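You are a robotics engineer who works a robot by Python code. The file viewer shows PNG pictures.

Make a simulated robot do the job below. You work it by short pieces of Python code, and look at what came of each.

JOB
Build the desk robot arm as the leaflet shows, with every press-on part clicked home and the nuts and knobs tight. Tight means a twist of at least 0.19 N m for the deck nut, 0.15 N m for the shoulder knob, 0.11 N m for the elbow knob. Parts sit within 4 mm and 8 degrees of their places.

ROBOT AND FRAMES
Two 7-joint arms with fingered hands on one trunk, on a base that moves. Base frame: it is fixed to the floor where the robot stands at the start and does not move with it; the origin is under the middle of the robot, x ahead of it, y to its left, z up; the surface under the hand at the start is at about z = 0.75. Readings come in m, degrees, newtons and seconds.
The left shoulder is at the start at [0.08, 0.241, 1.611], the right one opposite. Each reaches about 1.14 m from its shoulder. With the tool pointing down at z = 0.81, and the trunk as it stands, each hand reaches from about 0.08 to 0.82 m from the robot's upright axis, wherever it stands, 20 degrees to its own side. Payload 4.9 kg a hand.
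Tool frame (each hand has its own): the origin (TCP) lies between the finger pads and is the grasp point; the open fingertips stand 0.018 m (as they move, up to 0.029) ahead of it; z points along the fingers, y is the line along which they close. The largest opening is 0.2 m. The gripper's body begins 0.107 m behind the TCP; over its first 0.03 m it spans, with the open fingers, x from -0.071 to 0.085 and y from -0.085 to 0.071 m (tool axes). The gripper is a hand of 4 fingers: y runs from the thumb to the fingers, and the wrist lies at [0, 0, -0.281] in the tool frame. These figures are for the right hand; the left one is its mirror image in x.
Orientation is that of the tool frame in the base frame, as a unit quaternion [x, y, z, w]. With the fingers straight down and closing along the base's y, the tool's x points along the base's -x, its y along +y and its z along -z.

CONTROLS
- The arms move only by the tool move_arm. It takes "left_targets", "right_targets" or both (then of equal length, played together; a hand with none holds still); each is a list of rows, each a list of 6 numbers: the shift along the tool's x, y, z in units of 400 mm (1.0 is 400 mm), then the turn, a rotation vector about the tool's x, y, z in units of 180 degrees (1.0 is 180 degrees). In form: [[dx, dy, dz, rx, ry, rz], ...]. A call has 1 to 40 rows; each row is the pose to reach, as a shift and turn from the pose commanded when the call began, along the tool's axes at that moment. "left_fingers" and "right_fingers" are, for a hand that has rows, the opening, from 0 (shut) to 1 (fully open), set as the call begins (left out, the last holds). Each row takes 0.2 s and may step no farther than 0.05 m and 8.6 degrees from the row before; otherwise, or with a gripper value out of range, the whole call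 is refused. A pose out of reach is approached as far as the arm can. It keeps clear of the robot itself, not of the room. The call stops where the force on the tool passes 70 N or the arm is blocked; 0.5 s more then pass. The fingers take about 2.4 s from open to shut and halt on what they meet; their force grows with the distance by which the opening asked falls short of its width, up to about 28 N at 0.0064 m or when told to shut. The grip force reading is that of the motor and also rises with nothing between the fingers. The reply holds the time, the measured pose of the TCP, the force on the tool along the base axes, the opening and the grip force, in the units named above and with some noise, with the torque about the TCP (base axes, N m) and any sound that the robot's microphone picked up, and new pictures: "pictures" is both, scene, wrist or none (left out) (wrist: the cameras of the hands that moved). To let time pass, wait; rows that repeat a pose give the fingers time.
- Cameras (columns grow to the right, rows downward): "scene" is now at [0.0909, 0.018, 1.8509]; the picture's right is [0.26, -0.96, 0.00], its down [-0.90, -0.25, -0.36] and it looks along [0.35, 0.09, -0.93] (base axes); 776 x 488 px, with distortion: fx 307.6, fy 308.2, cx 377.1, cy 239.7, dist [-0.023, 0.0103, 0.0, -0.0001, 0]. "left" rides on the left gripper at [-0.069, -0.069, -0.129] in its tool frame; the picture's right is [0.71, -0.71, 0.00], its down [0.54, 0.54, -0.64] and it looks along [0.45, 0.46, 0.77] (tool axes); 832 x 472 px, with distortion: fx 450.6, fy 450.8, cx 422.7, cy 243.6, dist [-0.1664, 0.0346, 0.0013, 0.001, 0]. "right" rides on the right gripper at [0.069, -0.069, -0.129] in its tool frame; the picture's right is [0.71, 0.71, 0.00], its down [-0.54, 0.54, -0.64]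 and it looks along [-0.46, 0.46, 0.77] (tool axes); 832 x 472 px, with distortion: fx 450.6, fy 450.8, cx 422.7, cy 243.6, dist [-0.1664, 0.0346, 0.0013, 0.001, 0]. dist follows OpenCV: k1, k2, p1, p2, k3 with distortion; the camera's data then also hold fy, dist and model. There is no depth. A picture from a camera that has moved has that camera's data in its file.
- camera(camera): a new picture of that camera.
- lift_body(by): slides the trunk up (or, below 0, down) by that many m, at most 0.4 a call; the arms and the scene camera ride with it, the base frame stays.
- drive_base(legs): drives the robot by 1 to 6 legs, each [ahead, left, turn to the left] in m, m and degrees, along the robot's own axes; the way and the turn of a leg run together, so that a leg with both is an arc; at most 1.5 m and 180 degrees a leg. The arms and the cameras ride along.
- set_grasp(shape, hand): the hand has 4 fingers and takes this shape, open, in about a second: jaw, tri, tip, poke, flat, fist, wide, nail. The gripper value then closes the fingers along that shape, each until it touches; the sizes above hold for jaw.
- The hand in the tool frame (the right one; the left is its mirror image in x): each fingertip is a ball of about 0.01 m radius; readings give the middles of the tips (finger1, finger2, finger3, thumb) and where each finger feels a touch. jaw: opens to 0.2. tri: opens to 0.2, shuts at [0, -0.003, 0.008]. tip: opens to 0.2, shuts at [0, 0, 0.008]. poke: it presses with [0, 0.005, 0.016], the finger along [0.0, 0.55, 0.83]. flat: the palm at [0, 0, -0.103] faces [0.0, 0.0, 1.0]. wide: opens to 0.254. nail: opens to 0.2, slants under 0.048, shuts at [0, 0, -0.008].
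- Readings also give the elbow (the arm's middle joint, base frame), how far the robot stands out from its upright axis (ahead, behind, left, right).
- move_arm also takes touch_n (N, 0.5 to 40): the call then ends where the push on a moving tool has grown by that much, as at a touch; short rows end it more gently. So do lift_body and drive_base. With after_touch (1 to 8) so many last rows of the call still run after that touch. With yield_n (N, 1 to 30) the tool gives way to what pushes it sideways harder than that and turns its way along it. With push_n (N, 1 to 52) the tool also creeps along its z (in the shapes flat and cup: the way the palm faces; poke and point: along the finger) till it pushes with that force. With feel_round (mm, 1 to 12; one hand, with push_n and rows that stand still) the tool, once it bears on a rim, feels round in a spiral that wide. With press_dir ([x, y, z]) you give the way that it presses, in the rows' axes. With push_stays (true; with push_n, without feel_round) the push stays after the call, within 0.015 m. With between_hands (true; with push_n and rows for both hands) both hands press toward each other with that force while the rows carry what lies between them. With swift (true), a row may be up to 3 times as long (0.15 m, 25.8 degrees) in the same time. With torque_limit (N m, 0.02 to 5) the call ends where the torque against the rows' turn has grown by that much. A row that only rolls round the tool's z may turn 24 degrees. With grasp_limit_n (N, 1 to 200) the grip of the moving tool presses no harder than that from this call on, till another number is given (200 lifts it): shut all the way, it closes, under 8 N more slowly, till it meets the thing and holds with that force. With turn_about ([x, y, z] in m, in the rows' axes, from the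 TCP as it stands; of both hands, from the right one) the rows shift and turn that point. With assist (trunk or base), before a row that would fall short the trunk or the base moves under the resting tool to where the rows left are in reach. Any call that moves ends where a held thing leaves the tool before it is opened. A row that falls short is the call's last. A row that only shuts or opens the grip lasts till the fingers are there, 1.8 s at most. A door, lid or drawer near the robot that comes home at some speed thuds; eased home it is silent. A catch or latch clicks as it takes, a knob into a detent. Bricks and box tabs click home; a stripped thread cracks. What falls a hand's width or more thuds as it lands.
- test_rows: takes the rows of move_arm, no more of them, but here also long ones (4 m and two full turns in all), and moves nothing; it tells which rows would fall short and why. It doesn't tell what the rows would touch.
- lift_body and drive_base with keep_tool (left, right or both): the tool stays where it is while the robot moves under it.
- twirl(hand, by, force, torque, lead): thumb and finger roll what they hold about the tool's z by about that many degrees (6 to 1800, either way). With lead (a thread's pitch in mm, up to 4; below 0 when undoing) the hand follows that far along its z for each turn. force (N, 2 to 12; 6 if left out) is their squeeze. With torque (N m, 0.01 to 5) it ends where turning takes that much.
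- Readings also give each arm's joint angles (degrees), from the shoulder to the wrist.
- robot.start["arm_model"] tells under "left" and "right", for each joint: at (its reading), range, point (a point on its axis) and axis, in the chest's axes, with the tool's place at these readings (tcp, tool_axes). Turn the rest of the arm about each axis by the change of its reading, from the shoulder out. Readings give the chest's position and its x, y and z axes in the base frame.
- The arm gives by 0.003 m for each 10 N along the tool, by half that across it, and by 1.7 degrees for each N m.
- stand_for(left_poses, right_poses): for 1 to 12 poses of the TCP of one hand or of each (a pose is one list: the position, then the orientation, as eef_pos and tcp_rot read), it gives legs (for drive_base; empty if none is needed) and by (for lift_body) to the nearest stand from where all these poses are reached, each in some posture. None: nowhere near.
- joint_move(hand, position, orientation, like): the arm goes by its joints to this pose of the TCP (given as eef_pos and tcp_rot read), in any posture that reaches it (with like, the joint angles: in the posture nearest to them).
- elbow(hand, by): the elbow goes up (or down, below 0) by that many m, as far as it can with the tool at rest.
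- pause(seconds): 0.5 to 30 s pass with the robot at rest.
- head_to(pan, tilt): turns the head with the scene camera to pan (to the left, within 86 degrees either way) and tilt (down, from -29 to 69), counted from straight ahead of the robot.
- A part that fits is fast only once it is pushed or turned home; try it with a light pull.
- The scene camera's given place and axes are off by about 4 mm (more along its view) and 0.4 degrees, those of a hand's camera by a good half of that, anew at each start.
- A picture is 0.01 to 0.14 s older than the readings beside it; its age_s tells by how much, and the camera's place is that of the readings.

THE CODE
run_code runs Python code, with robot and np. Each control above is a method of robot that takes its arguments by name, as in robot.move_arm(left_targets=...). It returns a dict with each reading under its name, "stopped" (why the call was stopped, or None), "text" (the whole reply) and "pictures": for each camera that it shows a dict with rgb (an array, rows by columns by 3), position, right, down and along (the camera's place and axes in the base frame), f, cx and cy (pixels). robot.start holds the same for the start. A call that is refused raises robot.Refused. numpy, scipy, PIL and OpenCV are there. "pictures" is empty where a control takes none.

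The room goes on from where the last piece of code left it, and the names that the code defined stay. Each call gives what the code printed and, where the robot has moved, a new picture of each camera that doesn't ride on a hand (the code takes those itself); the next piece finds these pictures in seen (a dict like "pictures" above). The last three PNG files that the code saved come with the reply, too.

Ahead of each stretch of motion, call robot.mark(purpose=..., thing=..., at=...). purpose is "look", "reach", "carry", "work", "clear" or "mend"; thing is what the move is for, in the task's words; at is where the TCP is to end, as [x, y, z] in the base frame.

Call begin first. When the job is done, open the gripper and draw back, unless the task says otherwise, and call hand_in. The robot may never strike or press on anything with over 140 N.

Request:
begin()

```text
The code runs in /workdir/runs/start0.
t: 0.0
left_eef_pos: [0.5179, 0.56, 1.0426]
left_tcp_rot: [0.0, 1.0, -0.001, -0.001]
left_force: [-0.6, -0.1, 0.5]
left_moment: [0.01, 0.02, 0.03]
left_opening: 0.1999
left_grip_force: 0.1
left_shape: jaw
left_fingertips: [[-0.1101, -0.0005, 0.0079], [0.0001, 0.11, 0.0079], [0.1102, 0.0, 0.0083], [0.0007, -0.1097, 0.0075]]
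left_joint angles: [30.1, 13.8, 7.1, 101.8, -1.8, -115.3, 52.2]
left_elbow: [0.2038, 0.319, 1.1881]
right_eef_pos: [0.5819, 0.0803, 0.9886]
right_tcp_rot: [-0.001, 1.0, 0.0, -0.001]
right_force: [0.1, -0.2, 0.2]
right_moment: [0.01, 0.02, -0.06]
right_opening: 0.2
right_grip_force: 0.0
right_shape: jaw
right_fingertips: [[0.1089, 0.0008, 0.008], [0.0006, 0.109, 0.0079], [-0.1095, 0.0002, 0.0078], [-0.0006, -0.1098, 0.0081]]
right_joint angles: [-12.3, 20.4, -27.2, 86.9, 9.4, -104.9, -49.6]
right_elbow: [0.2635, -0.1832, 1.2081]
trunk travel left (down, up): [-0.629, 0.211]
robot x, y, heading: [0.0022, -0.0022, 0.0]
stands out: [0.702, 0.3, 0.68, 0.331]
chest position: [0.0047, 0.0025, 1.6108]
chest axes: [[1.0, 0.0, -0.0035], [0.0, 1.0, -0.0017], [0.0035, 0.0017, 1.0]]
head pan, tilt: [15.2, 68.7]
at 0 s; pictures: scene
```

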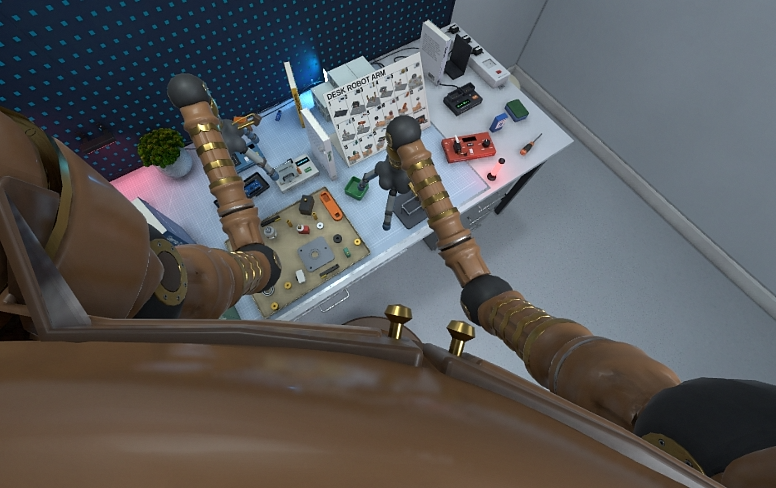

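```python
from PIL import Image
import cv2, json
print(robot.start.keys())
print(robot.start['text'])
print(robot.start['arm_model'])
pics={}
for c in ['scene','left','right']:
    r=robot.camera(camera=c)
    p=r['pictures'][c]
    pics[c]=p
    print(c,{k:v for k,v in p.items() if k!='rgb'})
    im=Image.fromarray(p['rgb'])
    im=im.resize((im.width*2,im.height*2),Image.LANCZOS)
    im.save(f'{c}.png')
```

```text
dict_keys(['stopped', 'text', 't', 'left_eef_pos', 'left_tcp_rot', 'left_force', 'left_moment', 'left_opening', 'left_grip_force', 'left_shape', 'left_fingertips', 'left_joint angles', 'left_elbow', 'right_eef_pos', 'right_tcp_rot', 'right_force', 'right_moment', 'right_opening', 'right_grip_force', 'right_shape', 'right_fingertips', 'right_joint angles', 'right_elbow', 'trunk travel left (down, up)', 'robot x, y, heading', 'stands out', 'chest position', 'chest axes', 'head pan, tilt', 'pictures', 'arm_model'])
t: 0.0
left_eef_pos: [0.5179, 0.56, 1.0426]
left_tcp_rot: [0.0, 1.0, -0.001, -0.001]
left_force: [-0.6, -0.1, 0.5]
left_moment: [0.01, 0.02, 0.03]
left_opening: 0.1999
left_grip_force: 0.1
left_shape: jaw
left_fingertips: [[-0.1101, -0.0005, 0.0079], [0.0001, 0.11, 0.0079], [0.1102, 0.0, 0.0083], [0.0007, -0.1097, 0.0075]]
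left_joint angles: [30.1, 13.8, 7.1, 101.8, -1.8, -115.3, 52.2]
left_elbow: [0.2038, 0.319, 1.1881]
right_eef_pos: [0.5819, 0.0803, 0.9886]
right_tcp_rot: [-0.001, 1.0, 0.0, -0.001]
right_force: [0.1, -0.2, 0.2]
right_moment: [0.01, 0.02, -0.06]
right_opening: 0.2
right_grip_force: 0.0
right_shape: jaw
right_fingertips: [[0.1089, 0.0008, 0.008], [0.0006, 0.109, 0.0079], [-0.1095, 0.0002, 0.0078], [-0.0006, -0.1098, 0.0081]]
right_joint angles: [-12.3, 20.4, -27.2, 86.9, 9.4, -104.9, -49.6]
right_elbow: [0.2635, -0.1832, 1.2081]
trunk travel left (down, up): [-0.629, 0.211]
robot x, y, heading: [0.0022, -0.0022, 0.0]
stands out: [0.702, 0.3, 0.68, 0.331]
chest position: [0.0047, 0.0025, 1.6108]
chest axes: [[1.0, 0.0, -0.0035], [0.0, 1.0, -0.0017], [0.0035, 0.0017, 1.0]]
head pan, tilt: [15.2, 68.7]
{'left': {'at': [30.12, 13.77, 7.08, 101.8, -1.8, -115.31, 52.23], 'range': [[-107.0, 107.0], [-66.0, 124.0], [-147.0, 147.0], [2.0, 147.0], [-164.0, 164.0], [-115.0, 115.0], [-172.0, 172.0]], 'point': [[0.074, 0.2379, 0.1111], [0.0743, 0.2381, 0.0008], [0.1024, 0.2544, -0.1294], [0.1998, 0.3167, -0.4232], [0.3089, 0.3996, -0.4032], [0.5088, 0.5547, -0.2817], [0.5092, 0.5549, -0.3517]], 'axis': [[-0.0035, -0.0017, 1.0], [0.5018, -0.865, 0.0002], [-0.2092, -0.1211, 0.9703], [0.6014, -0.7984, 0.03], [-0.712, -0.5526, -0.4332], [0.6125, -0.7905, 0.0017], [-0.0059, -0.0025, 1.0]], 'slides': [False, False, False, False, False, False, False], 'tcp': [0.5104, 0.5554, -0.5624], 'tool_axes': [[-1.0, 0.0, -0.0059], [0.0, 1.0, 0.0025], [0.0059, 0.0025, -1.0]]}, 'right': {'at': [-12.32, 20.39, -27.15, 86.92, 9.41, -104.9, -49.56], 'range': [[-107.0, 107.0], [-66.0, 124.0], [-147.0, 147.0], [2.0, 147.0], [-164.0, 164.0], [-115.0, 115.0], [-172.0, 172.0]], 'point': [[0.074, -0.2439, 0.1103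], [0.0744, -0.2438, 0.0], [0.1205, -0.2336, -0.1256], [0.2577, -0.184, -0.4056], [0.3673, -0.0995, -0.4103], [0.5732, 0.0764, -0.3365], [0.5737, 0.0765, -0.4065]], 'axis': [[0.0035, 0.0017, -1.0], [0.2133, -0.977, -0.001], [0.3437, 0.076, -0.936], [0.6072, -0.7783, 0.1598], [0.7338, 0.6264, 0.2629], [0.6488, -0.7609, 0.002], [0.0059, 0.0023, -1.0]], 'slides': [False, False, False, False, False, False, False], 'tcp': [0.5749, 0.077, -0.6172], 'tool_axes': [[-1.0, -0.0001, -0.0059], [-0.0002, 1.0, 0.0023], [0.0059, 0.0023, -1.0]]}}
scene {'position': array([0.0909, 0.018 , 1.8509]), 'right': array([ 2.627e-01, -9.649e-01,  8.000e-04]), 'down': array([-0.9003, -0.2454, -0.3594]), 'along': array([ 0.347 ,  0.0937, -0.9332]), 'f': 307.6, 'cx': 377.1, 'cy': 239.7, 'fy': 308.2, 'dist': array([-0.023 ,  0.0103,  0.    , -0.0001,  0.    ]), 'model': 'radial', 'age_s': 0.05}
left {'position': array([0.588 , 0.4903, 1.1739]), 'right': array([-0.7079, -0.7063,  0.0021]), 'down': array([-0.5401,  0.5432,  0.6429]), 'along': array([-0.4552,  0.454 , -0.766 ]), 'f': 450.6, 'cx': 422.7, 'cy': 243.6, 'fy': 450.8, 'dist': array([-0.1664,  0.0346,  0.0013,  0.001 ,  0.    ]), 'model': 'radial', 'age_s': 0.03}
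right {'position': array([0.5135, 0.0111, 1.1184]), 'right': array([-7.064e-01,  7.078e-01,  4.000e-04]), 'down': array([0.5423, 0.541 , 0.6428]), 'along': array([ 0.4548,  0.4543, -0.766 ]), 'f': 450.6, 'cx': 422.7, 'cy': 243.6, 'fy': 450.8, 'dist': array([-0.1664,  0.0346,  0.0013,  0.001 ,  0.    ]), 'model': 'radial', 'age_s': 0.031}
at 0 s; pictures: scene.png, left.png, right.png
```

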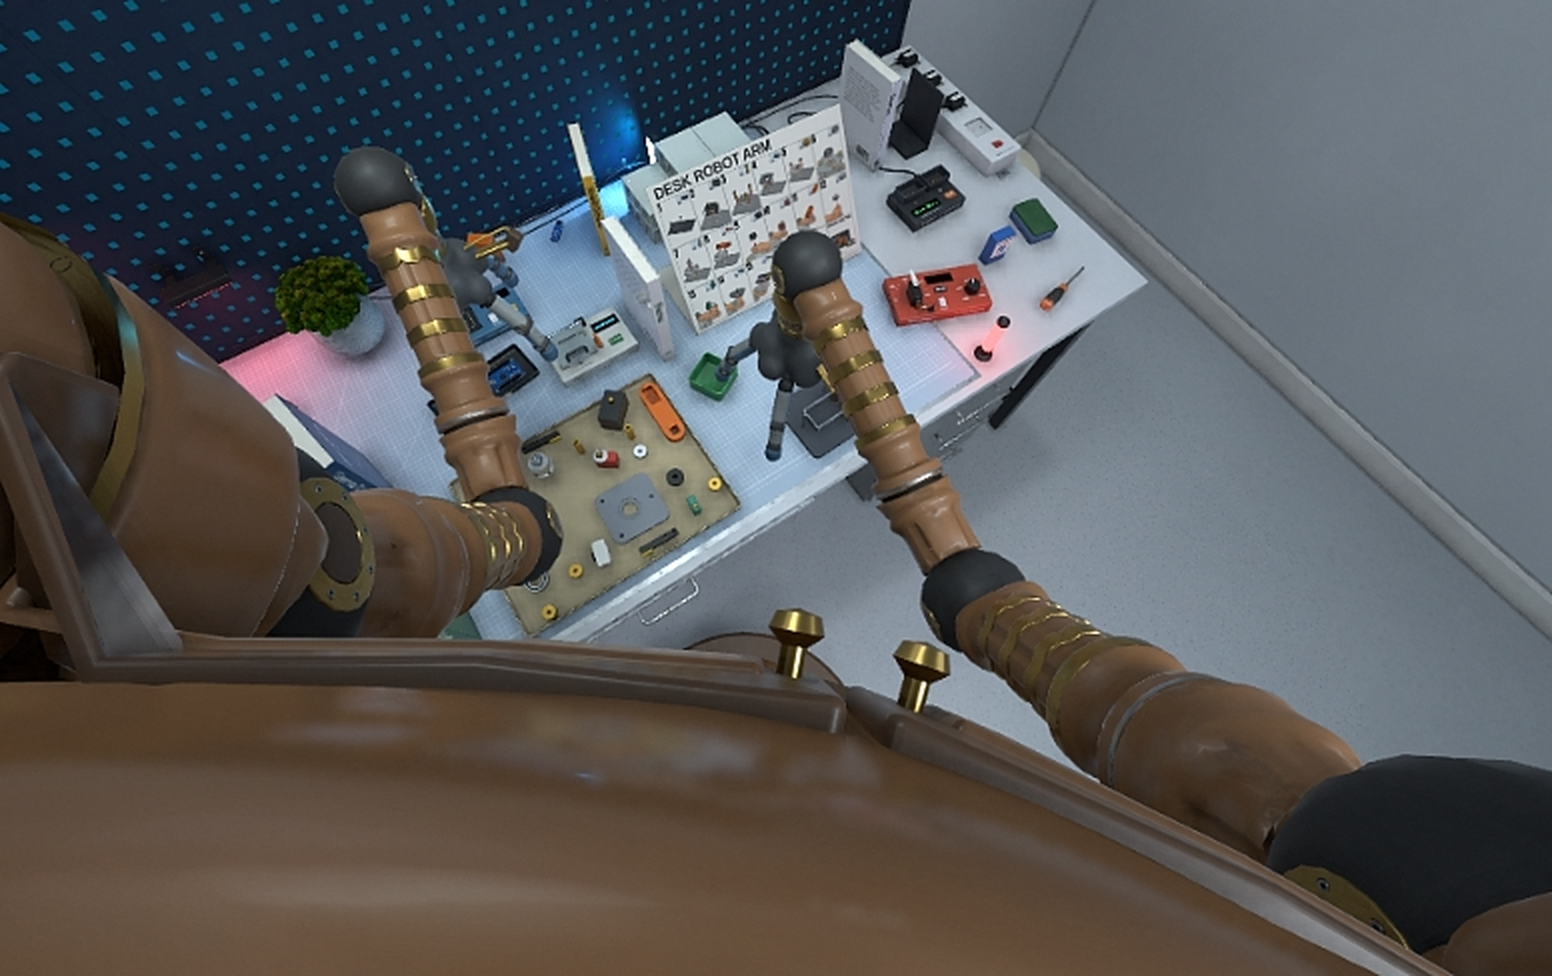

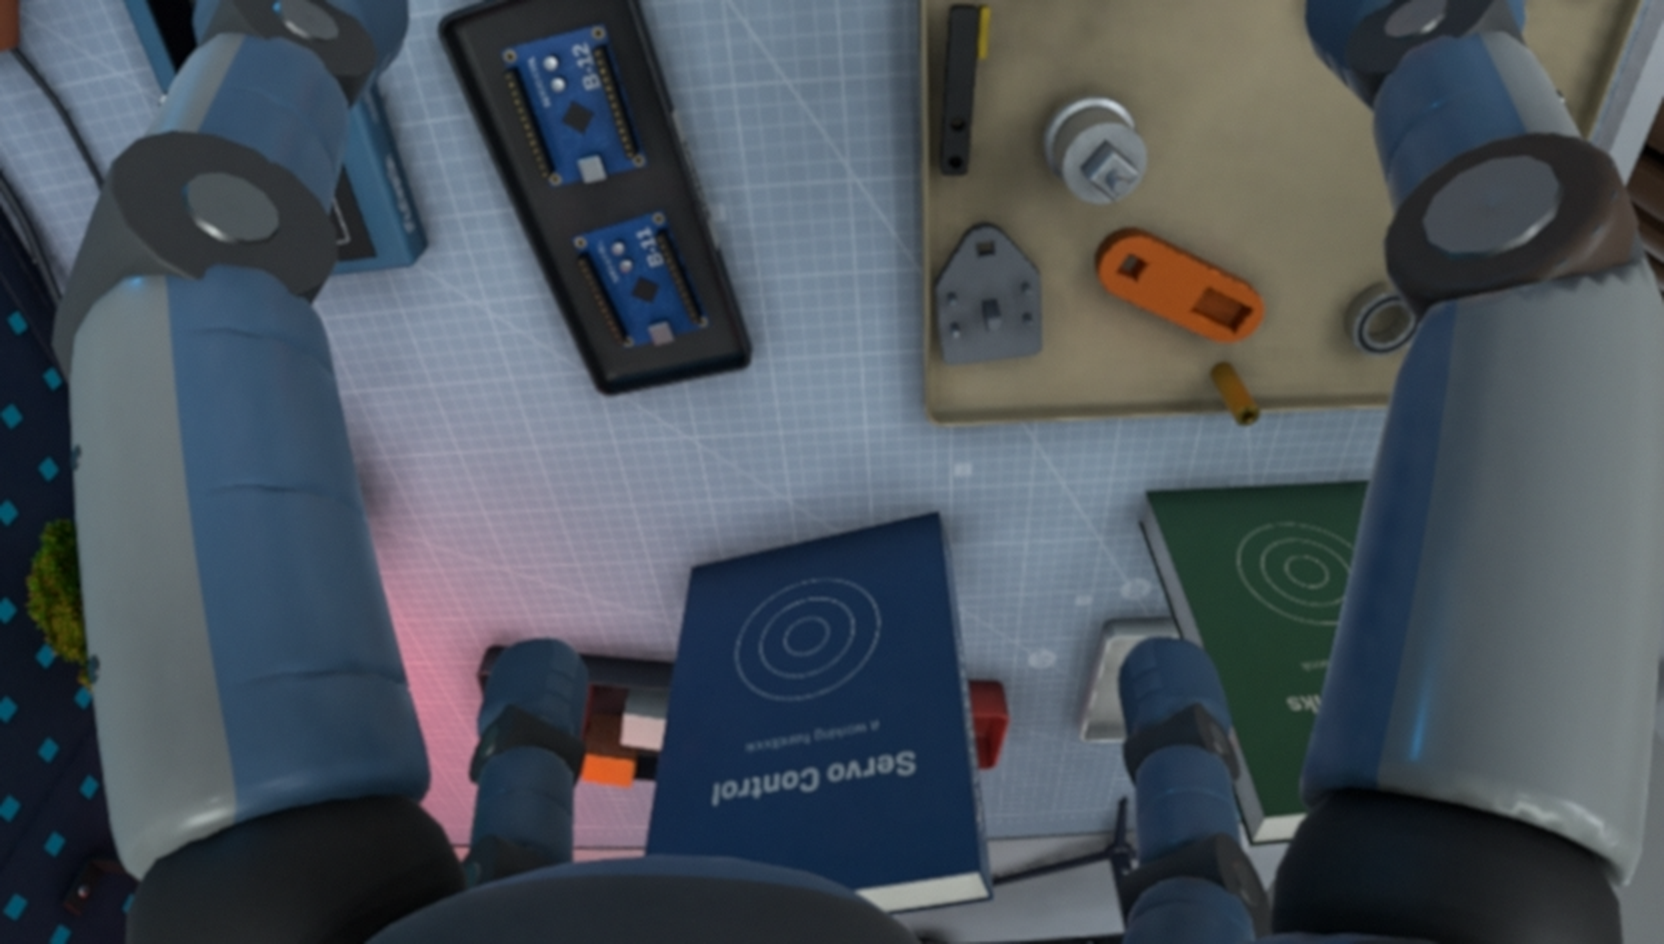

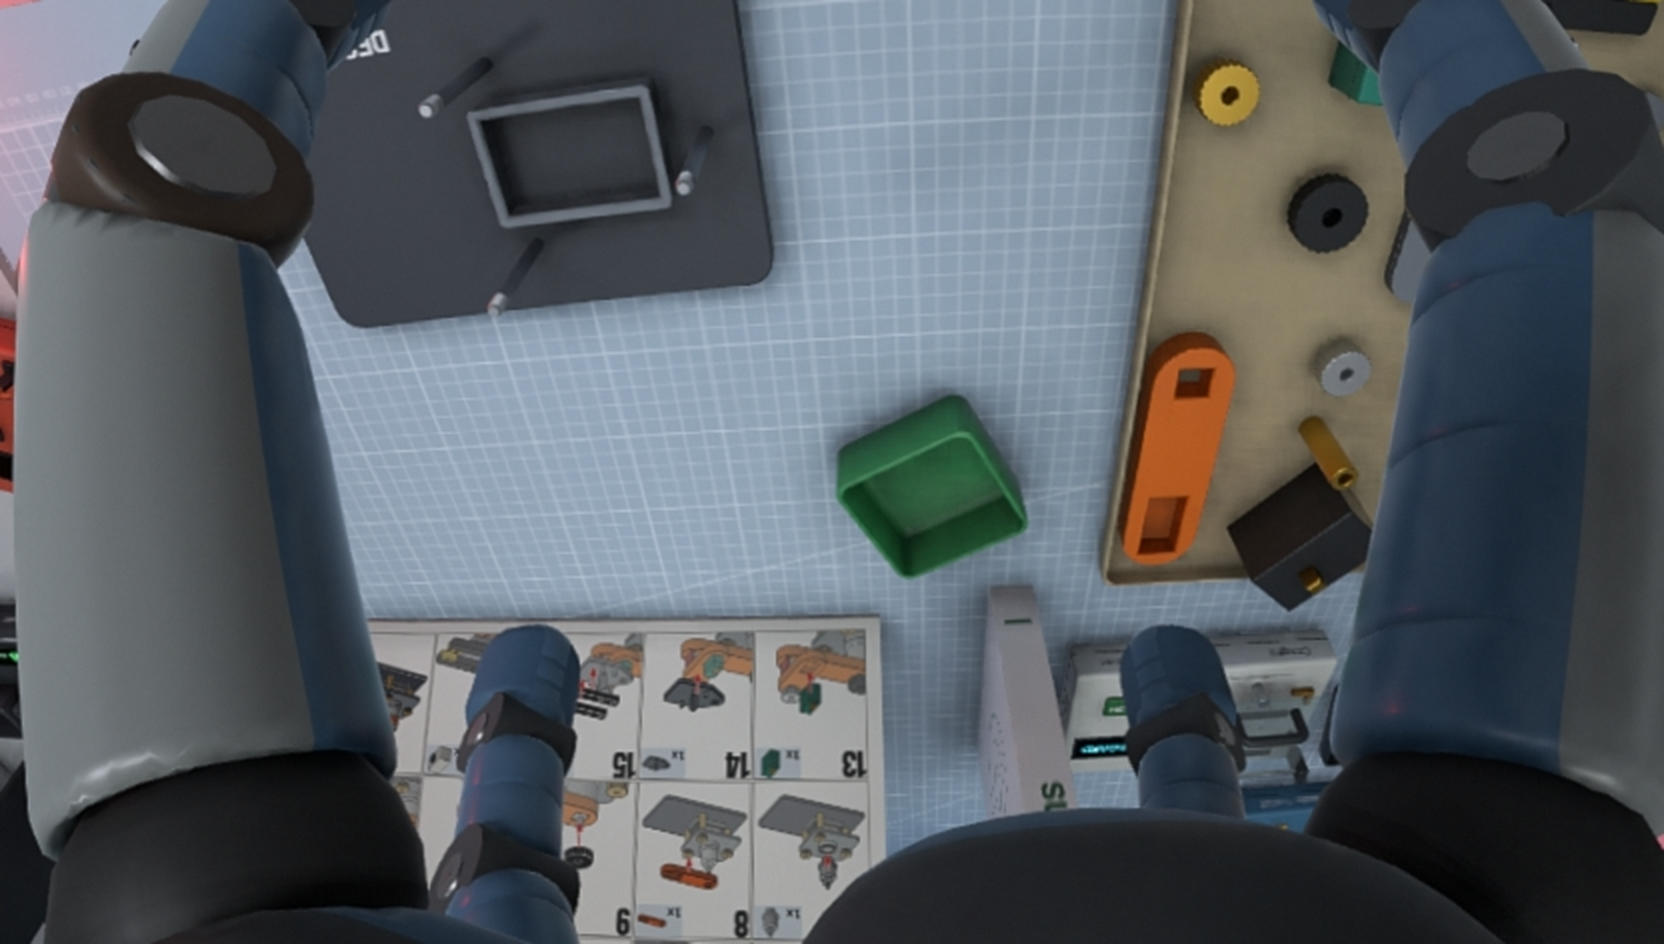

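```python
from scipy.spatial.transform import Rotation as Rot, Slerp
import pickle, os
np.set_printoptions(precision=4,suppress=True,linewidth=150)
def Kof(p): return np.array([[p['f'],0,p['cx']],[0,p['fy'],p['cy']],[0,0,1.]])
def Rof(p):
    M=np.array([p['right'],p['down'],p['along']],float).T
    u,s,vt=np.linalg.svd(M); return u@vt
def ray(p,uv):
    uv=np.array(uv,float).reshape(-1,1,2)
    n=cv2.undistortPointsIter(uv,Kof(p),np.array(p['dist'],float),None,None,(cv2.TERM_CRITERIA_COUNT|cv2.TERM_CRITERIA_EPS,100,1e-9)).reshape(-1,2)
    d=np.c_[n,np.ones(len(n))]@Rof(p).T
    return d/np.linalg.norm(d,axis=1,keepdims=True)
def onz(p,uv,z):
    d=ray(p,uv); o=np.array(p['position'])
    t=(z-o[2])/d[:,2]
    P=o+d*t[:,None]
    return P[0] if len(P)==1 else P
def proj(p,P):
    P=np.array(P,float).reshape(-1,3)
    c=(P-np.array(p['position']))@Rof(p)
    uv,_=cv2.projectPoints(c,np.zeros(3),np.zeros(3),Kof(p),np.array(p['dist'],float))
    uv=uv.reshape(-1,2)
    return uv[0] if len(uv)==1 else uv
def tri(obs):
    A=np.zeros((3,3));b=np.zeros(3)
    for p,uv in obs:
        d=ray(p,uv)[0];o=np.array(p['position']);M=np.eye(3)-np.outer(d,d);A+=M;b+=M@o
    X=np.linalg.solve(A,b)
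    return X,[proj(p,X)-np.array(uv) for p,uv in obs]
def crop(p,x0,y0,x1,y1,s,name,rot=0,grid=True,gamma=1.0):
    a=p['rgb'] if isinstance(p,dict) else p
    im=Image.fromarray(a).crop((x0,y0,x1,y1)).resize(((x1-x0)*s,(y1-y0)*s),Image.BICUBIC)
    a=np.array(im)
    if gamma!=1: a=(255*(a/255.)**gamma).astype(np.uint8)
    if grid and not rot:
        st=10 if s>=6 else 20 if s>=3 else 50
        for x in range((x0//st+1)*st,x1,st):
            X=int((x-x0+.5)*s); cv2.line(a,(X,0),(X,8),(255,255,0),1); cv2.putText(a,str(x),(X-12,20),0,0.4,(255,255,0),1)
        for y in range((y0//st+1)*st,y1,st):
            Y=int((y-y0+.5)*s); cv2.line(a,(0,Y),(8,Y),(255,255,0),1); cv2.putText(a,str(y),(10,Y+4),0,0.4,(255,255,0),1)
    im=Image.fromarray(a)
    if rot: im=im.rotate(rot,expand=True)
    if name: im.save(name)
    return im
def avgpic(c,n=4):
    ps=[robot.camera(camera=c)['pictures'][c] for i in range(n)]
    p=dict(ps[-1]); p['rgb']=np.clip(np.mean([q['rgb'].astype(float) for q in ps],0)+.5,0,255).astype(np.uint8)
    for k in ['position','right','down','along']: p[k]=np.mean([q[k] for q in ps],0)
    return p
S0=avgpic('scene',6); L0=avgpic('left',4); R0=avgpic('right',4)
for n,uv in dict(edge1=(270,320),edge2=(572,141),leafBL=(349,166),leafBR=(430,125),trayA=(325,187),trayB=(369,255),trayC=(266,317),green=(356,188),base=(410,210)).items():
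    print(n,onz(S0,uv,0.75))
crop(S0,310,45,450,175,9,'a.png')
crop(S0,215,175,385,325,8,'b.png')
```

```text
edge1 [0.112 0.411 0.75 ]
edge2 [ 1.1777 -0.5808  0.75  ]
leafBL [0.7908 0.3308 0.75  ]
leafBR [1.0951 0.0439 0.75  ]
trayA [0.6675 0.396  0.75  ]
trayB [0.4328 0.1418 0.75  ]
trayC [0.1178 0.4285 0.75  ]
green [0.6964 0.2717 0.75  ]
base [0.6569 0.0353 0.75  ]
at 0 s; pictures: a.png, b.png
```

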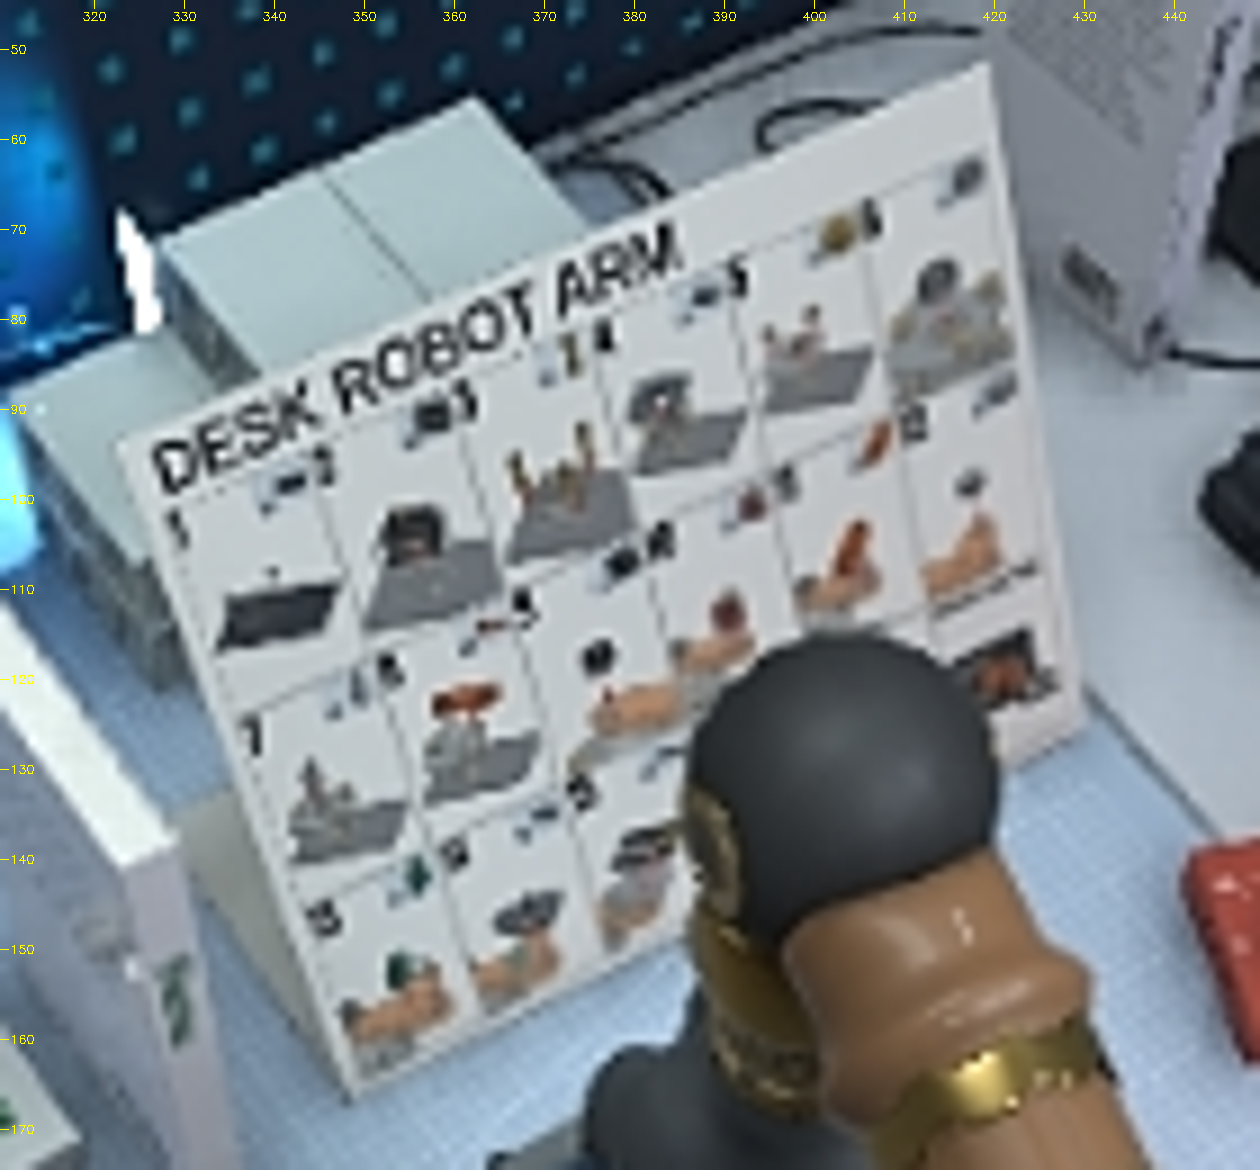

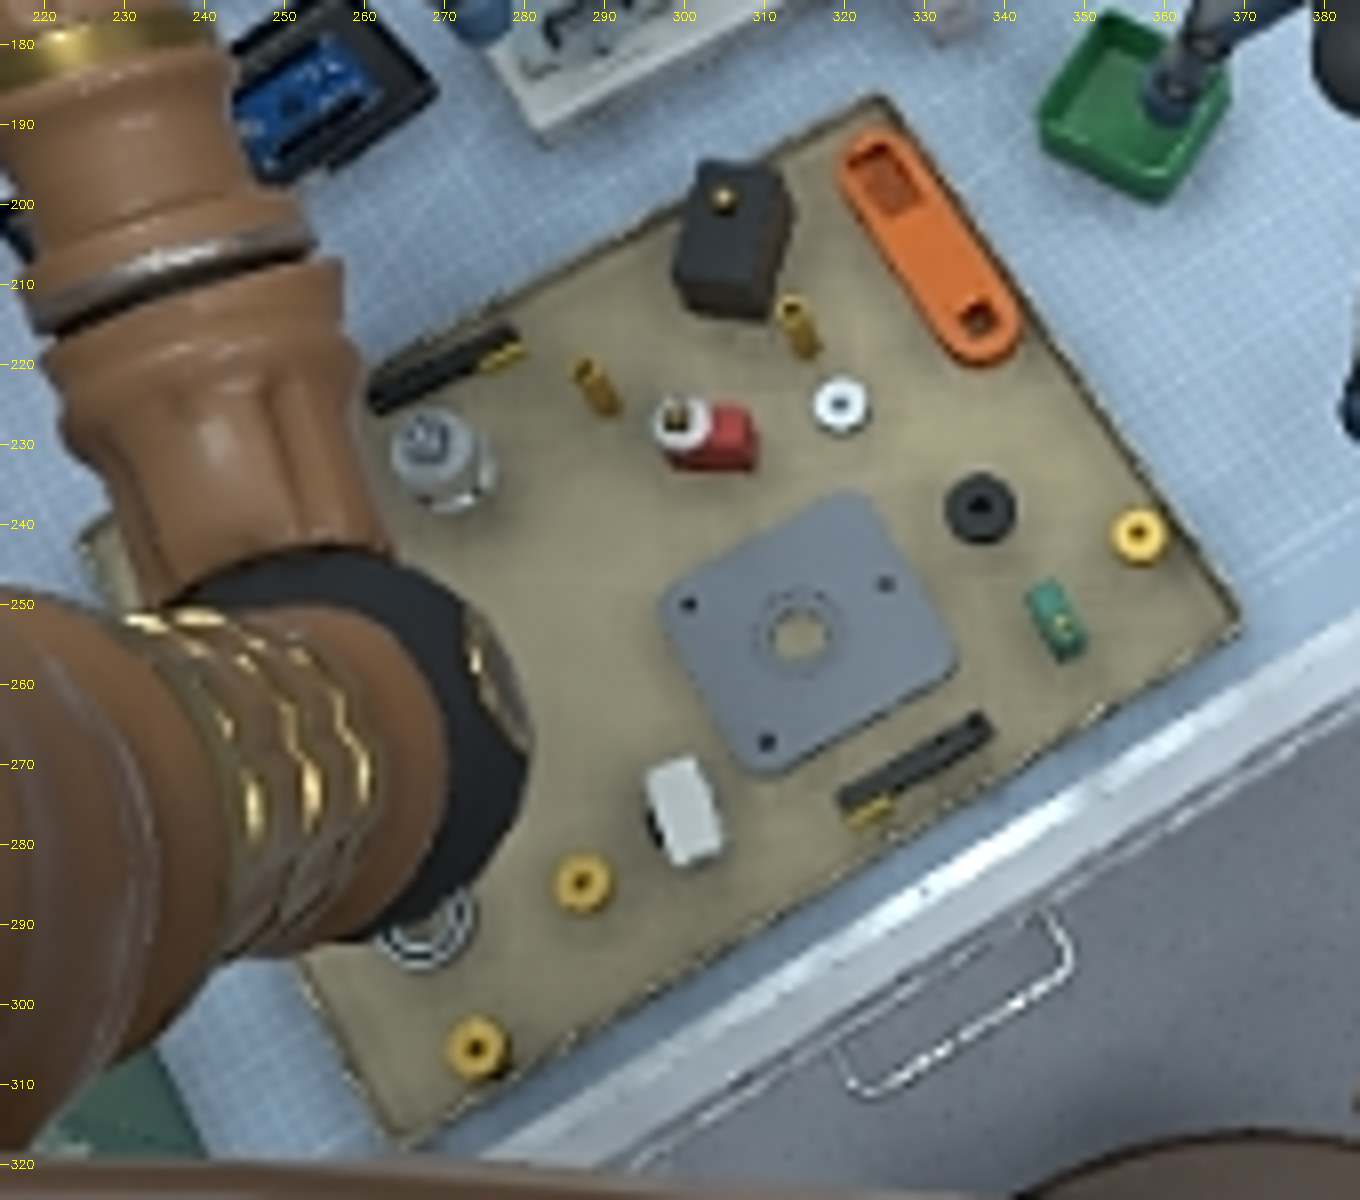

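```python
crop(R0,180,300,450,472,6,'a.png',rot=180)
crop(L0,450,0,730,225,5,'b.png')
crop(R0,140,0,400,175,5,'c.png')
```

```text
at 0 s; pictures: a.png, b.png, c.png
```

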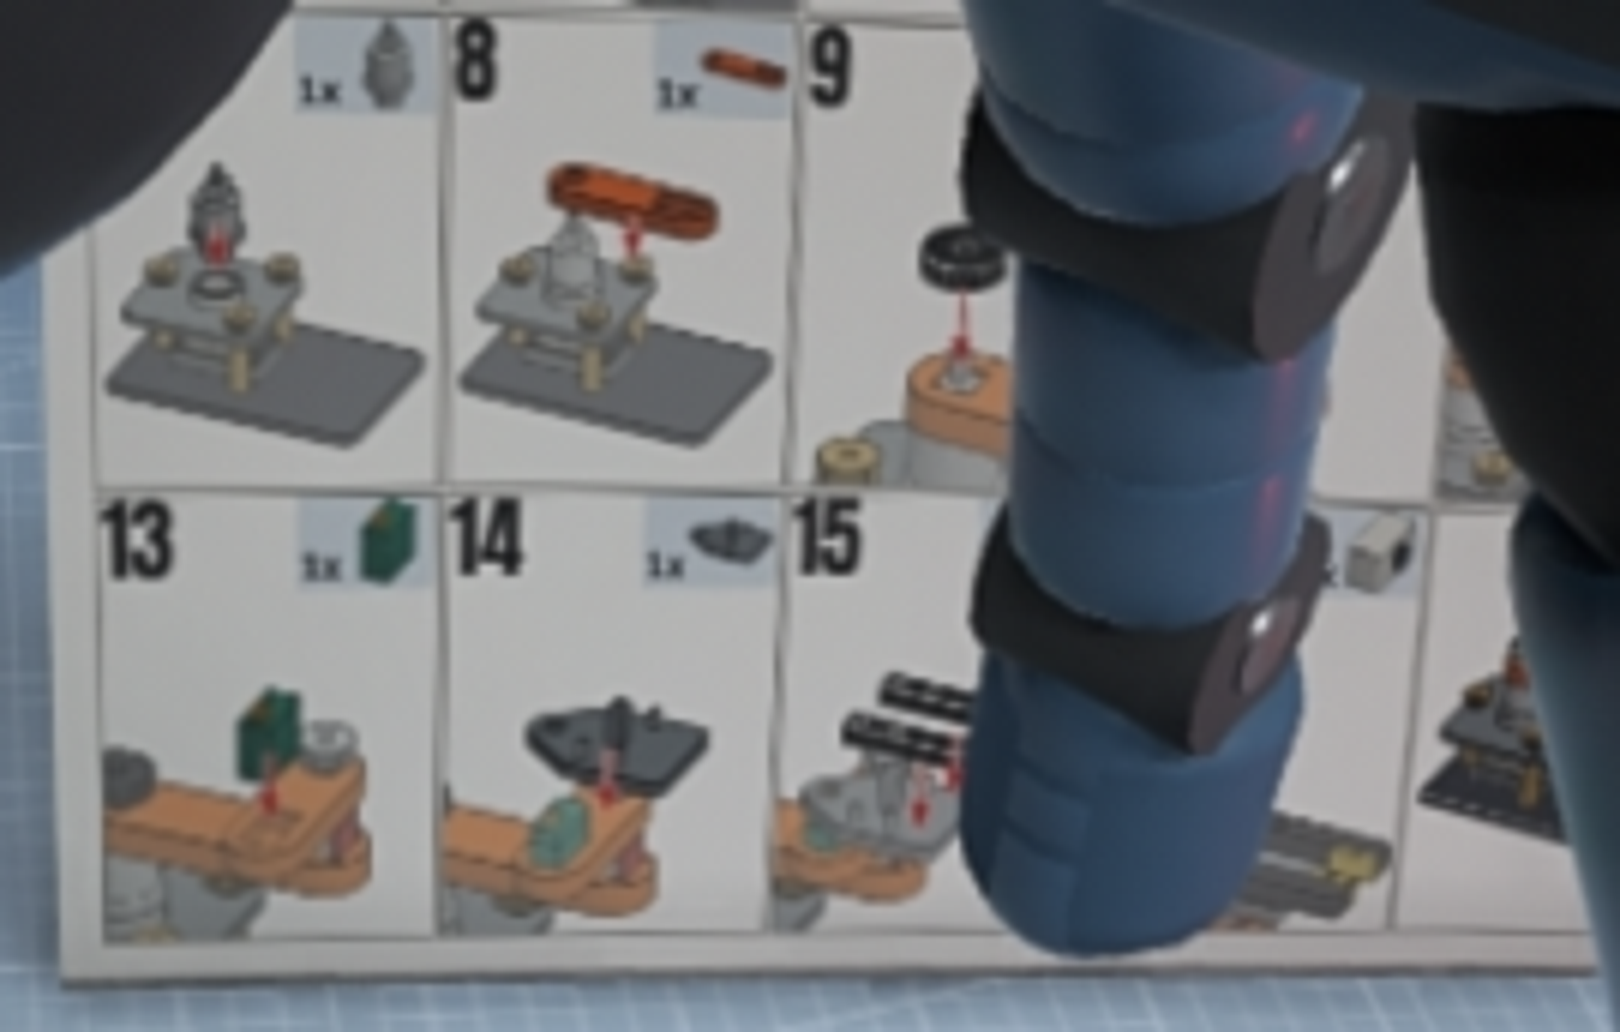

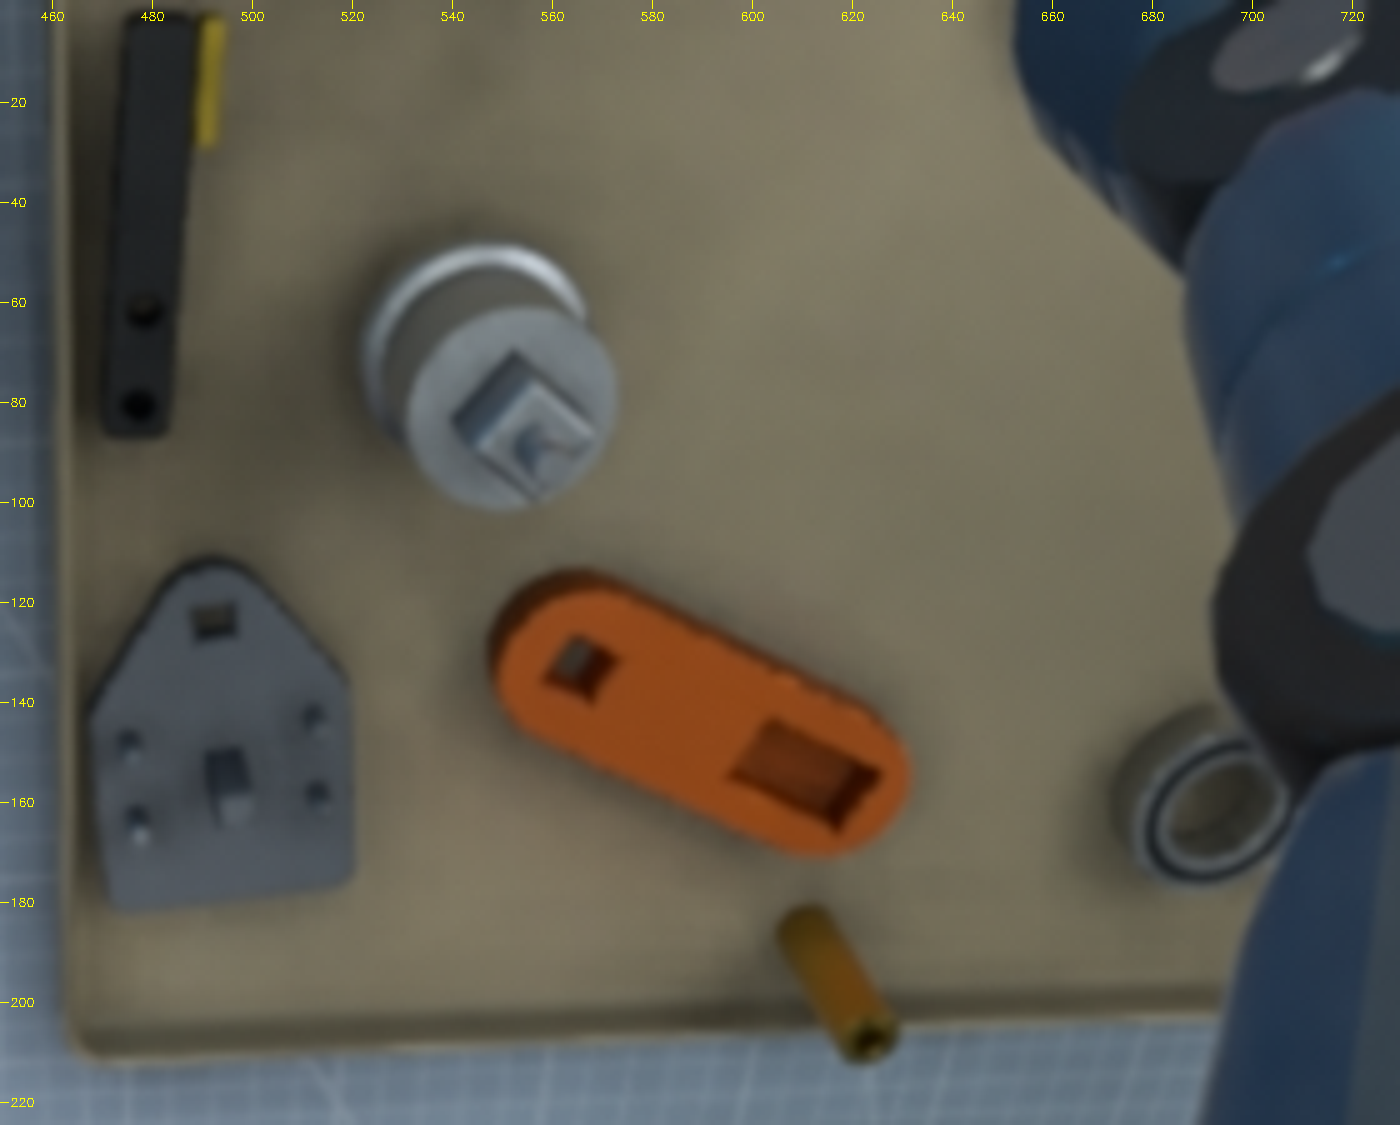

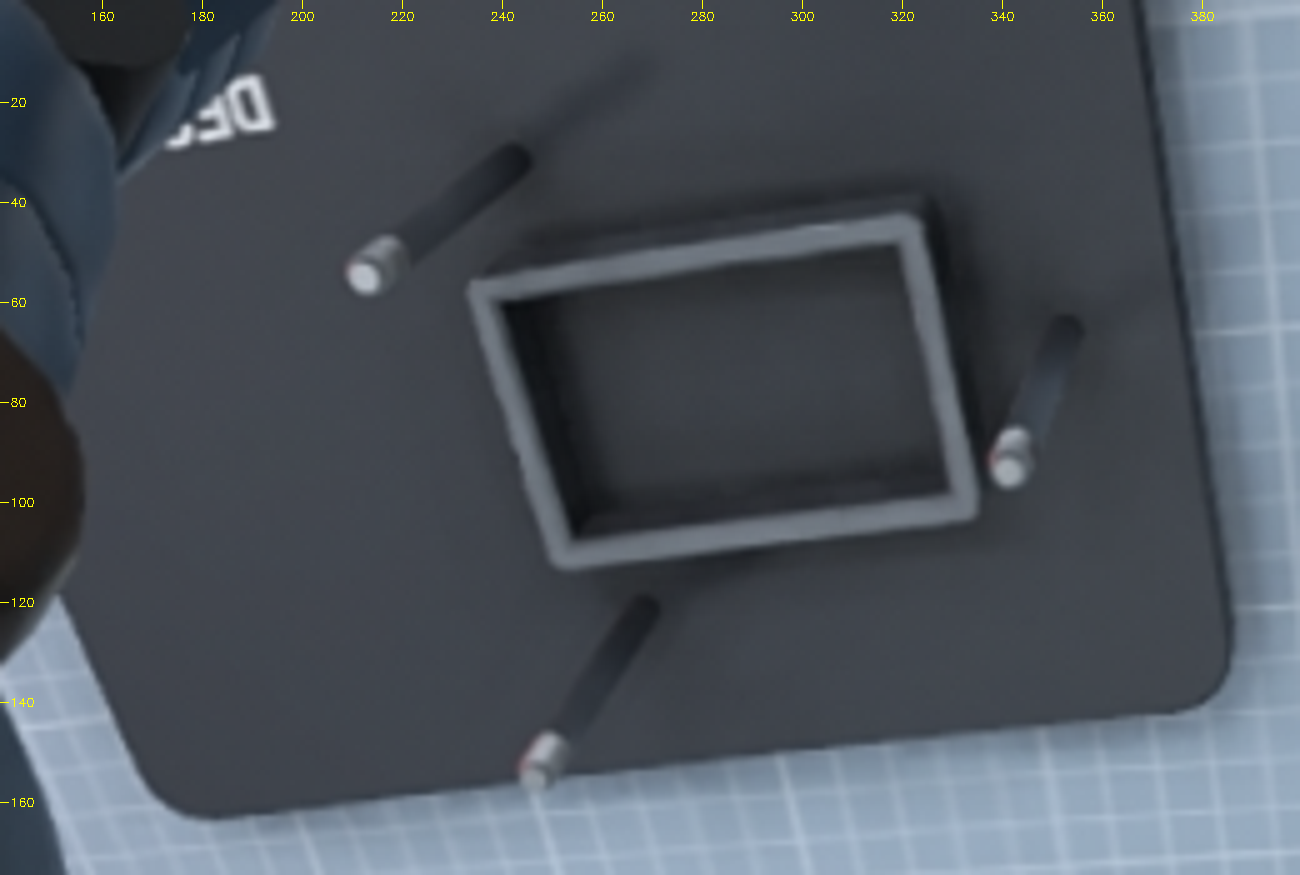

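```python
from scipy.optimize import least_squares
BL,e=tri([(S0,(348.3,166.5)),(R0,(440,308.5))]);print(BL,e)
print(onz(R0,(440,308.5),0.75),onz(R0,(190,310.5),0.75))
BR=onz(S0,(430,125.5),0.75);BL=onz(S0,(348.3,166.5),0.75)
uu=(BR-BL)/np.linalg.norm(BR-BL); vv=np.cross([0,0,1],uu)
print(uu,vv,np.linalg.norm(BR-BL))
def f(x):
    up=vv*x[0]+np.array([0,0,x[1]])
    return np.r_[proj(S0,BL+up)-(322.3,92.5),proj(S0,BR+up)-(419,51)]
s=least_squares(f,[0.05,0.28]);print(s.x,s.fun)
# white book: front-bottom corners and top
print('book base',onz(R0,[(495,293),(516,293)],0.75))
b=onz(R0,(505,293),0.75)
for h in [0.9,0.95,1.0]: print(h,proj(S0,[b[0],b[1],h]))
# studs
for a,bb in [((243,31),(212.5,55)),((353,65),(341.5,93.5)),((268,121),(247,154))]:
    P=onz(R0,a,0.758)
    s=least_squares(lambda z:proj(R0,[P[0],P[1],z[0]])-bb,[0.8]);print(P,s.x,s.fun)
print({k:type(v) for k,v in robot.start.items()})
print(robot.start['left_eef_pos'],robot.start['left_tcp_rot'])
```

```text
[0.8092 0.3412 0.7206] [array([ 0.2345, -0.5678]), array([ 1.4656, -1.3663])]
[0.7904 0.3174 0.75  ] [1.0245 0.096  0.75  ]
[ 0.7249 -0.6889  0.    ] [ 0.6889  0.7249 -0.    ] 0.4203872708148785
[0.1472 0.2675] [-0.5433  0.7823  0.1557 -0.5991]
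book base [[0.7258 0.344  0.75  ]
 [0.7082 0.3619 0.75  ]]
0.9 [334.1516 157.2904]
0.95 [332.3394 148.7203]
1.0 [330.3679 139.3936]
[ 0.6728 -0.0296  0.758 ] [0.8209] [0.1901 0.2334]
[0.6345 0.0529 0.758 ] [0.8202] [-0.0404 -0.0162]
[0.724  0.0301 0.758 ] [0.8174] [-0.0435 -0.0273]
{'stopped': <class 'NoneType'>, 'text': <class 'str'>, 't': <class 'float'>, 'left_eef_pos': <class 'list'>, 'left_tcp_rot': <class 'list'>, 'left_force': <class 'list'>, 'left_moment': <class 'list'>, 'left_opening': <class 'float'>, 'left_grip_force': <class 'float'>, 'left_shape': <class 'str'>, 'left_fingertips': <class 'list'>, 'left_joint angles': <class 'list'>, 'left_elbow': <class 'list'>, 'right_eef_pos': <class 'list'>, 'right_tcp_rot': <class 'list'>, 'right_force': <class 'list'>, 'right_moment': <class 'list'>, 'right_opening': <class 'float'>, 'right_grip_force': <class 'float'>, 'right_shape': <class 'str'>, 'right_fingertips': <class 'list'>, 'right_joint angles': <class 'list'>, 'right_elbow': <class 'list'>, 'trunk travel left (down, up)': <class 'list'>, 'robot x, y, heading': <class 'list'>, 'stands out': <class 'list'>, 'chest position': <class 'list'>, 'chest axes': <class 'list'>, 'head pan, tilt': <class 'list'>, 'pictures': <class 'dict'>, 'arm_model': <class 'dict'>}
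[0.5179, 0.56, 1.0426] [0.0, 1.0, -0.001, -0.001]
at 0 s; pictures: none, as the robot has not moved
```

```python
R00=Rot.from_quat([0,1,0,0])
def Ryaw(y): return Rot.from_euler('z',y,degrees=True)*R00
def yawof(R):
    y=R.apply([0,1,0]); return np.degrees(np.arctan2(-y[0],y[1]))
last=robot.start
def meas(h,r=None):
    r=r or last
    return np.array(r[h+'_eef_pos'],float),Rot.from_quat(r[h+'_tcp_rot'])
cmd={h:meas(h) for h in ['left','right']}
def sync(*hs):
    for h in hs or ['left','right']: cmd[h]=meas(h)
def rep(r,hs=('left','right'),full=False):
    global last
    last=r
    if full: print(r['text']); return
    print('t',r['t'],'stopped:',r['stopped'])
    for h in hs:
        if h+'_eef_pos' not in r: continue
        p,R=meas(h,r); z=R.apply([0,0,1])
        print(h,p,'yaw %.2f'%yawof(R),'z',z,'F',r[h+'_force'],'M',r[h+'_moment'],'open',r[h+'_opening'],'grip',r[h+'_grip_force'])
    skip=('t:','left_eef','right_eef','left_tcp','right_tcp','left_force','right_force','left_moment','right_moment','left_opening','right_opening','left_grip_force','right_grip_force','left_shape','right_shape','left_fingertips','right_fingertips','left_joint','right_joint','left_elbow','right_elbow','trunk travel','robot x','stands out','chest ','head pan')
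    for l in r['text'].split('\n'):
        if not l.startswith(skip): print('  >',l)
def mkpath(start,wps,v=0.04,w=7.5,blend=0.04,n=None,ease=True):
    P=[np.array(start[0],float)]+[np.array(x[0],float) for x in wps]
    Rs=[start[1]]
    for x in wps: Rs.append(x[1] if x[1] is not None else Rs[-1])
    K=len(P)-1
    sl=Slerp(np.arange(K+1),Rot.concatenate(Rs))
    s=np.linspace(0,K,200*K+1)
    pos=np.array([np.interp(s,np.arange(K+1),[p[i] for p in P]) for i in range(3)]).T
    for k in range(1,K):
        la=np.linalg.norm(P[k]-P[k-1]); lb=np.linalg.norm(P[k+1]-P[k])
        if la<1e-6 or lb<1e-6: continue
        fa=min(0.45,blend/la); fb=min(0.45,blend/lb)
        A=P[k]+(P[k-1]-P[k])*fa; B=P[k]+(P[k+1]-P[k])*fb
        m=(s>=k-fa)&(s<=k+fb)
        t=np.where(s[m]<k,0.5*(s[m]-(k-fa))/fa,0.5+0.5*(s[m]-k)/fb)[:,None]
        pos[m]=(1-t)**2*A+2*t*(1-t)*P[k]+t**2*B
    rs=sl(s)
    d=np.maximum(np.linalg.norm(np.diff(pos,axis=0),axis=1)/v,np.degrees((rs[:-1].inv()*rs[1:]).magnitude())/w)+1e-9
    L=np.r_[0,np.cumsum(d)]
    def prof(N):
        if not ease: return np.ones(N)
        i=np.arange(N); return np.minimum(1,np.minimum((i+1)/2.5,(N-i)/3.5))
    N=1
    while prof(N).sum()<L[-1]: N+=1
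    if n: N=max(N,n)
    c=np.cumsum(prof(N)); c=c/c[-1]*L[-1]
    si=np.clip(np.interp(c,L,s),0,K)
    return [(np.array([np.interp(x,s,pos[:,i]) for i in range(3)]),sl([x])[0]) for x in si]
def torows(start,path):
    p0,R0_=start
    return [list(map(float,np.r_[R0_.inv().apply(p-p0)/0.4,(R0_.inv()*R).as_rotvec()/np.pi])) for p,R in path]
def test(h,wps,**k):
    path=mkpath(cmd[h],wps,**k)
    print(len(path),robot.test_rows(**{h+'_targets':torows(cmd[h],path[:40])})['text'])
def go(h,wps,fingers=None,v=0.04,w=7.5,blend=0.04,hold=0,n=None,ease=True,quiet=False,**kw):
    path=mkpath(cmd[h],wps,v,w,blend,n,ease); path+= [path[-1]]*hold
    while path:
        part,path=path[:40],path[40:]
        a={h+'_targets':torows(cmd[h],part)}
        if fingers is not None: a[h+'_fingers']=float(fingers)
        r=robot.move_arm(**a,**kw)
        globals()['last']=r
        if r['stopped'] or 'push_n' in kw or 'yield_n' in kw:
            sync(h); break
        cmd[h]=part[-1]
    if not quiet: rep(r,[h])
    return r
robot.mark(purpose='reach',thing='base plate and parts tray',at=[0.67,0.12,0.99])
r=robot.drive_base(legs=[[0.145,-0.165,20]]); rep(r,full=True); sync()
R1=avgpic('right');L1=avgpic('left');S1=avgpic('scene')
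crop(R1,0,0,832,472,2,'a.png');crop(L1,0,0,832,472,2,'b.png')
```

```text
t: 2.3
left_eef_pos: [0.4669, 0.5691, 1.0433]
left_tcp_rot: [-0.175, 0.985, -0.001, -0.002]
left_force: [0.3, 0.2, 0.2]
left_moment: [0.0, 0.0, 0.01]
left_opening: 0.1999
left_grip_force: 0.0
left_shape: jaw
left_fingertips: [[-0.1101, -0.0005, 0.0079], [0.0001, 0.11, 0.0079], [0.1102, 0.0, 0.0083], [0.0007, -0.1097, 0.0075]]
left_joint angles: [30.1, 13.8, 7.1, 101.8, -1.8, -115.4, 52.2]
left_elbow: [0.2547, 0.2367, 1.1894]
right_eef_pos: [0.6915, 0.1402, 0.9895]
right_tcp_rot: [-0.175, 0.985, -0.001, -0.001]
right_force: [-0.7, 0.2, 0.2]
right_moment: [0.02, -0.01, -0.01]
right_opening: 0.2
right_grip_force: 0.2
right_shape: jaw
right_fingertips: [[0.1089, 0.0008, 0.008], [0.0006, 0.109, 0.0079], [-0.1095, 0.0002, 0.0078], [-0.0006, -0.1098, 0.0081]]
right_joint angles: [-12.3, 20.5, -27.1, 86.8, 9.5, -105.0, -49.6]
right_elbow: [0.4787, -0.2151, 1.2027]
trunk travel left (down, up): [-0.629, 0.211]
robot x, y, heading: [0.1724, -0.1317, 20.3]
stands out: [0.703, 0.3, 0.679, 0.332]
chest position: [0.1765, -0.13, 1.6122]
chest axes: [[0.9392, 0.3433, -0.0041], [-0.3433, 0.9392, -0.0012], [0.0034, 0.0025, 1.0]]
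head pan, tilt: [15.2, 68.7]
at 2 s; pictures: scene, a.png, b.png
```

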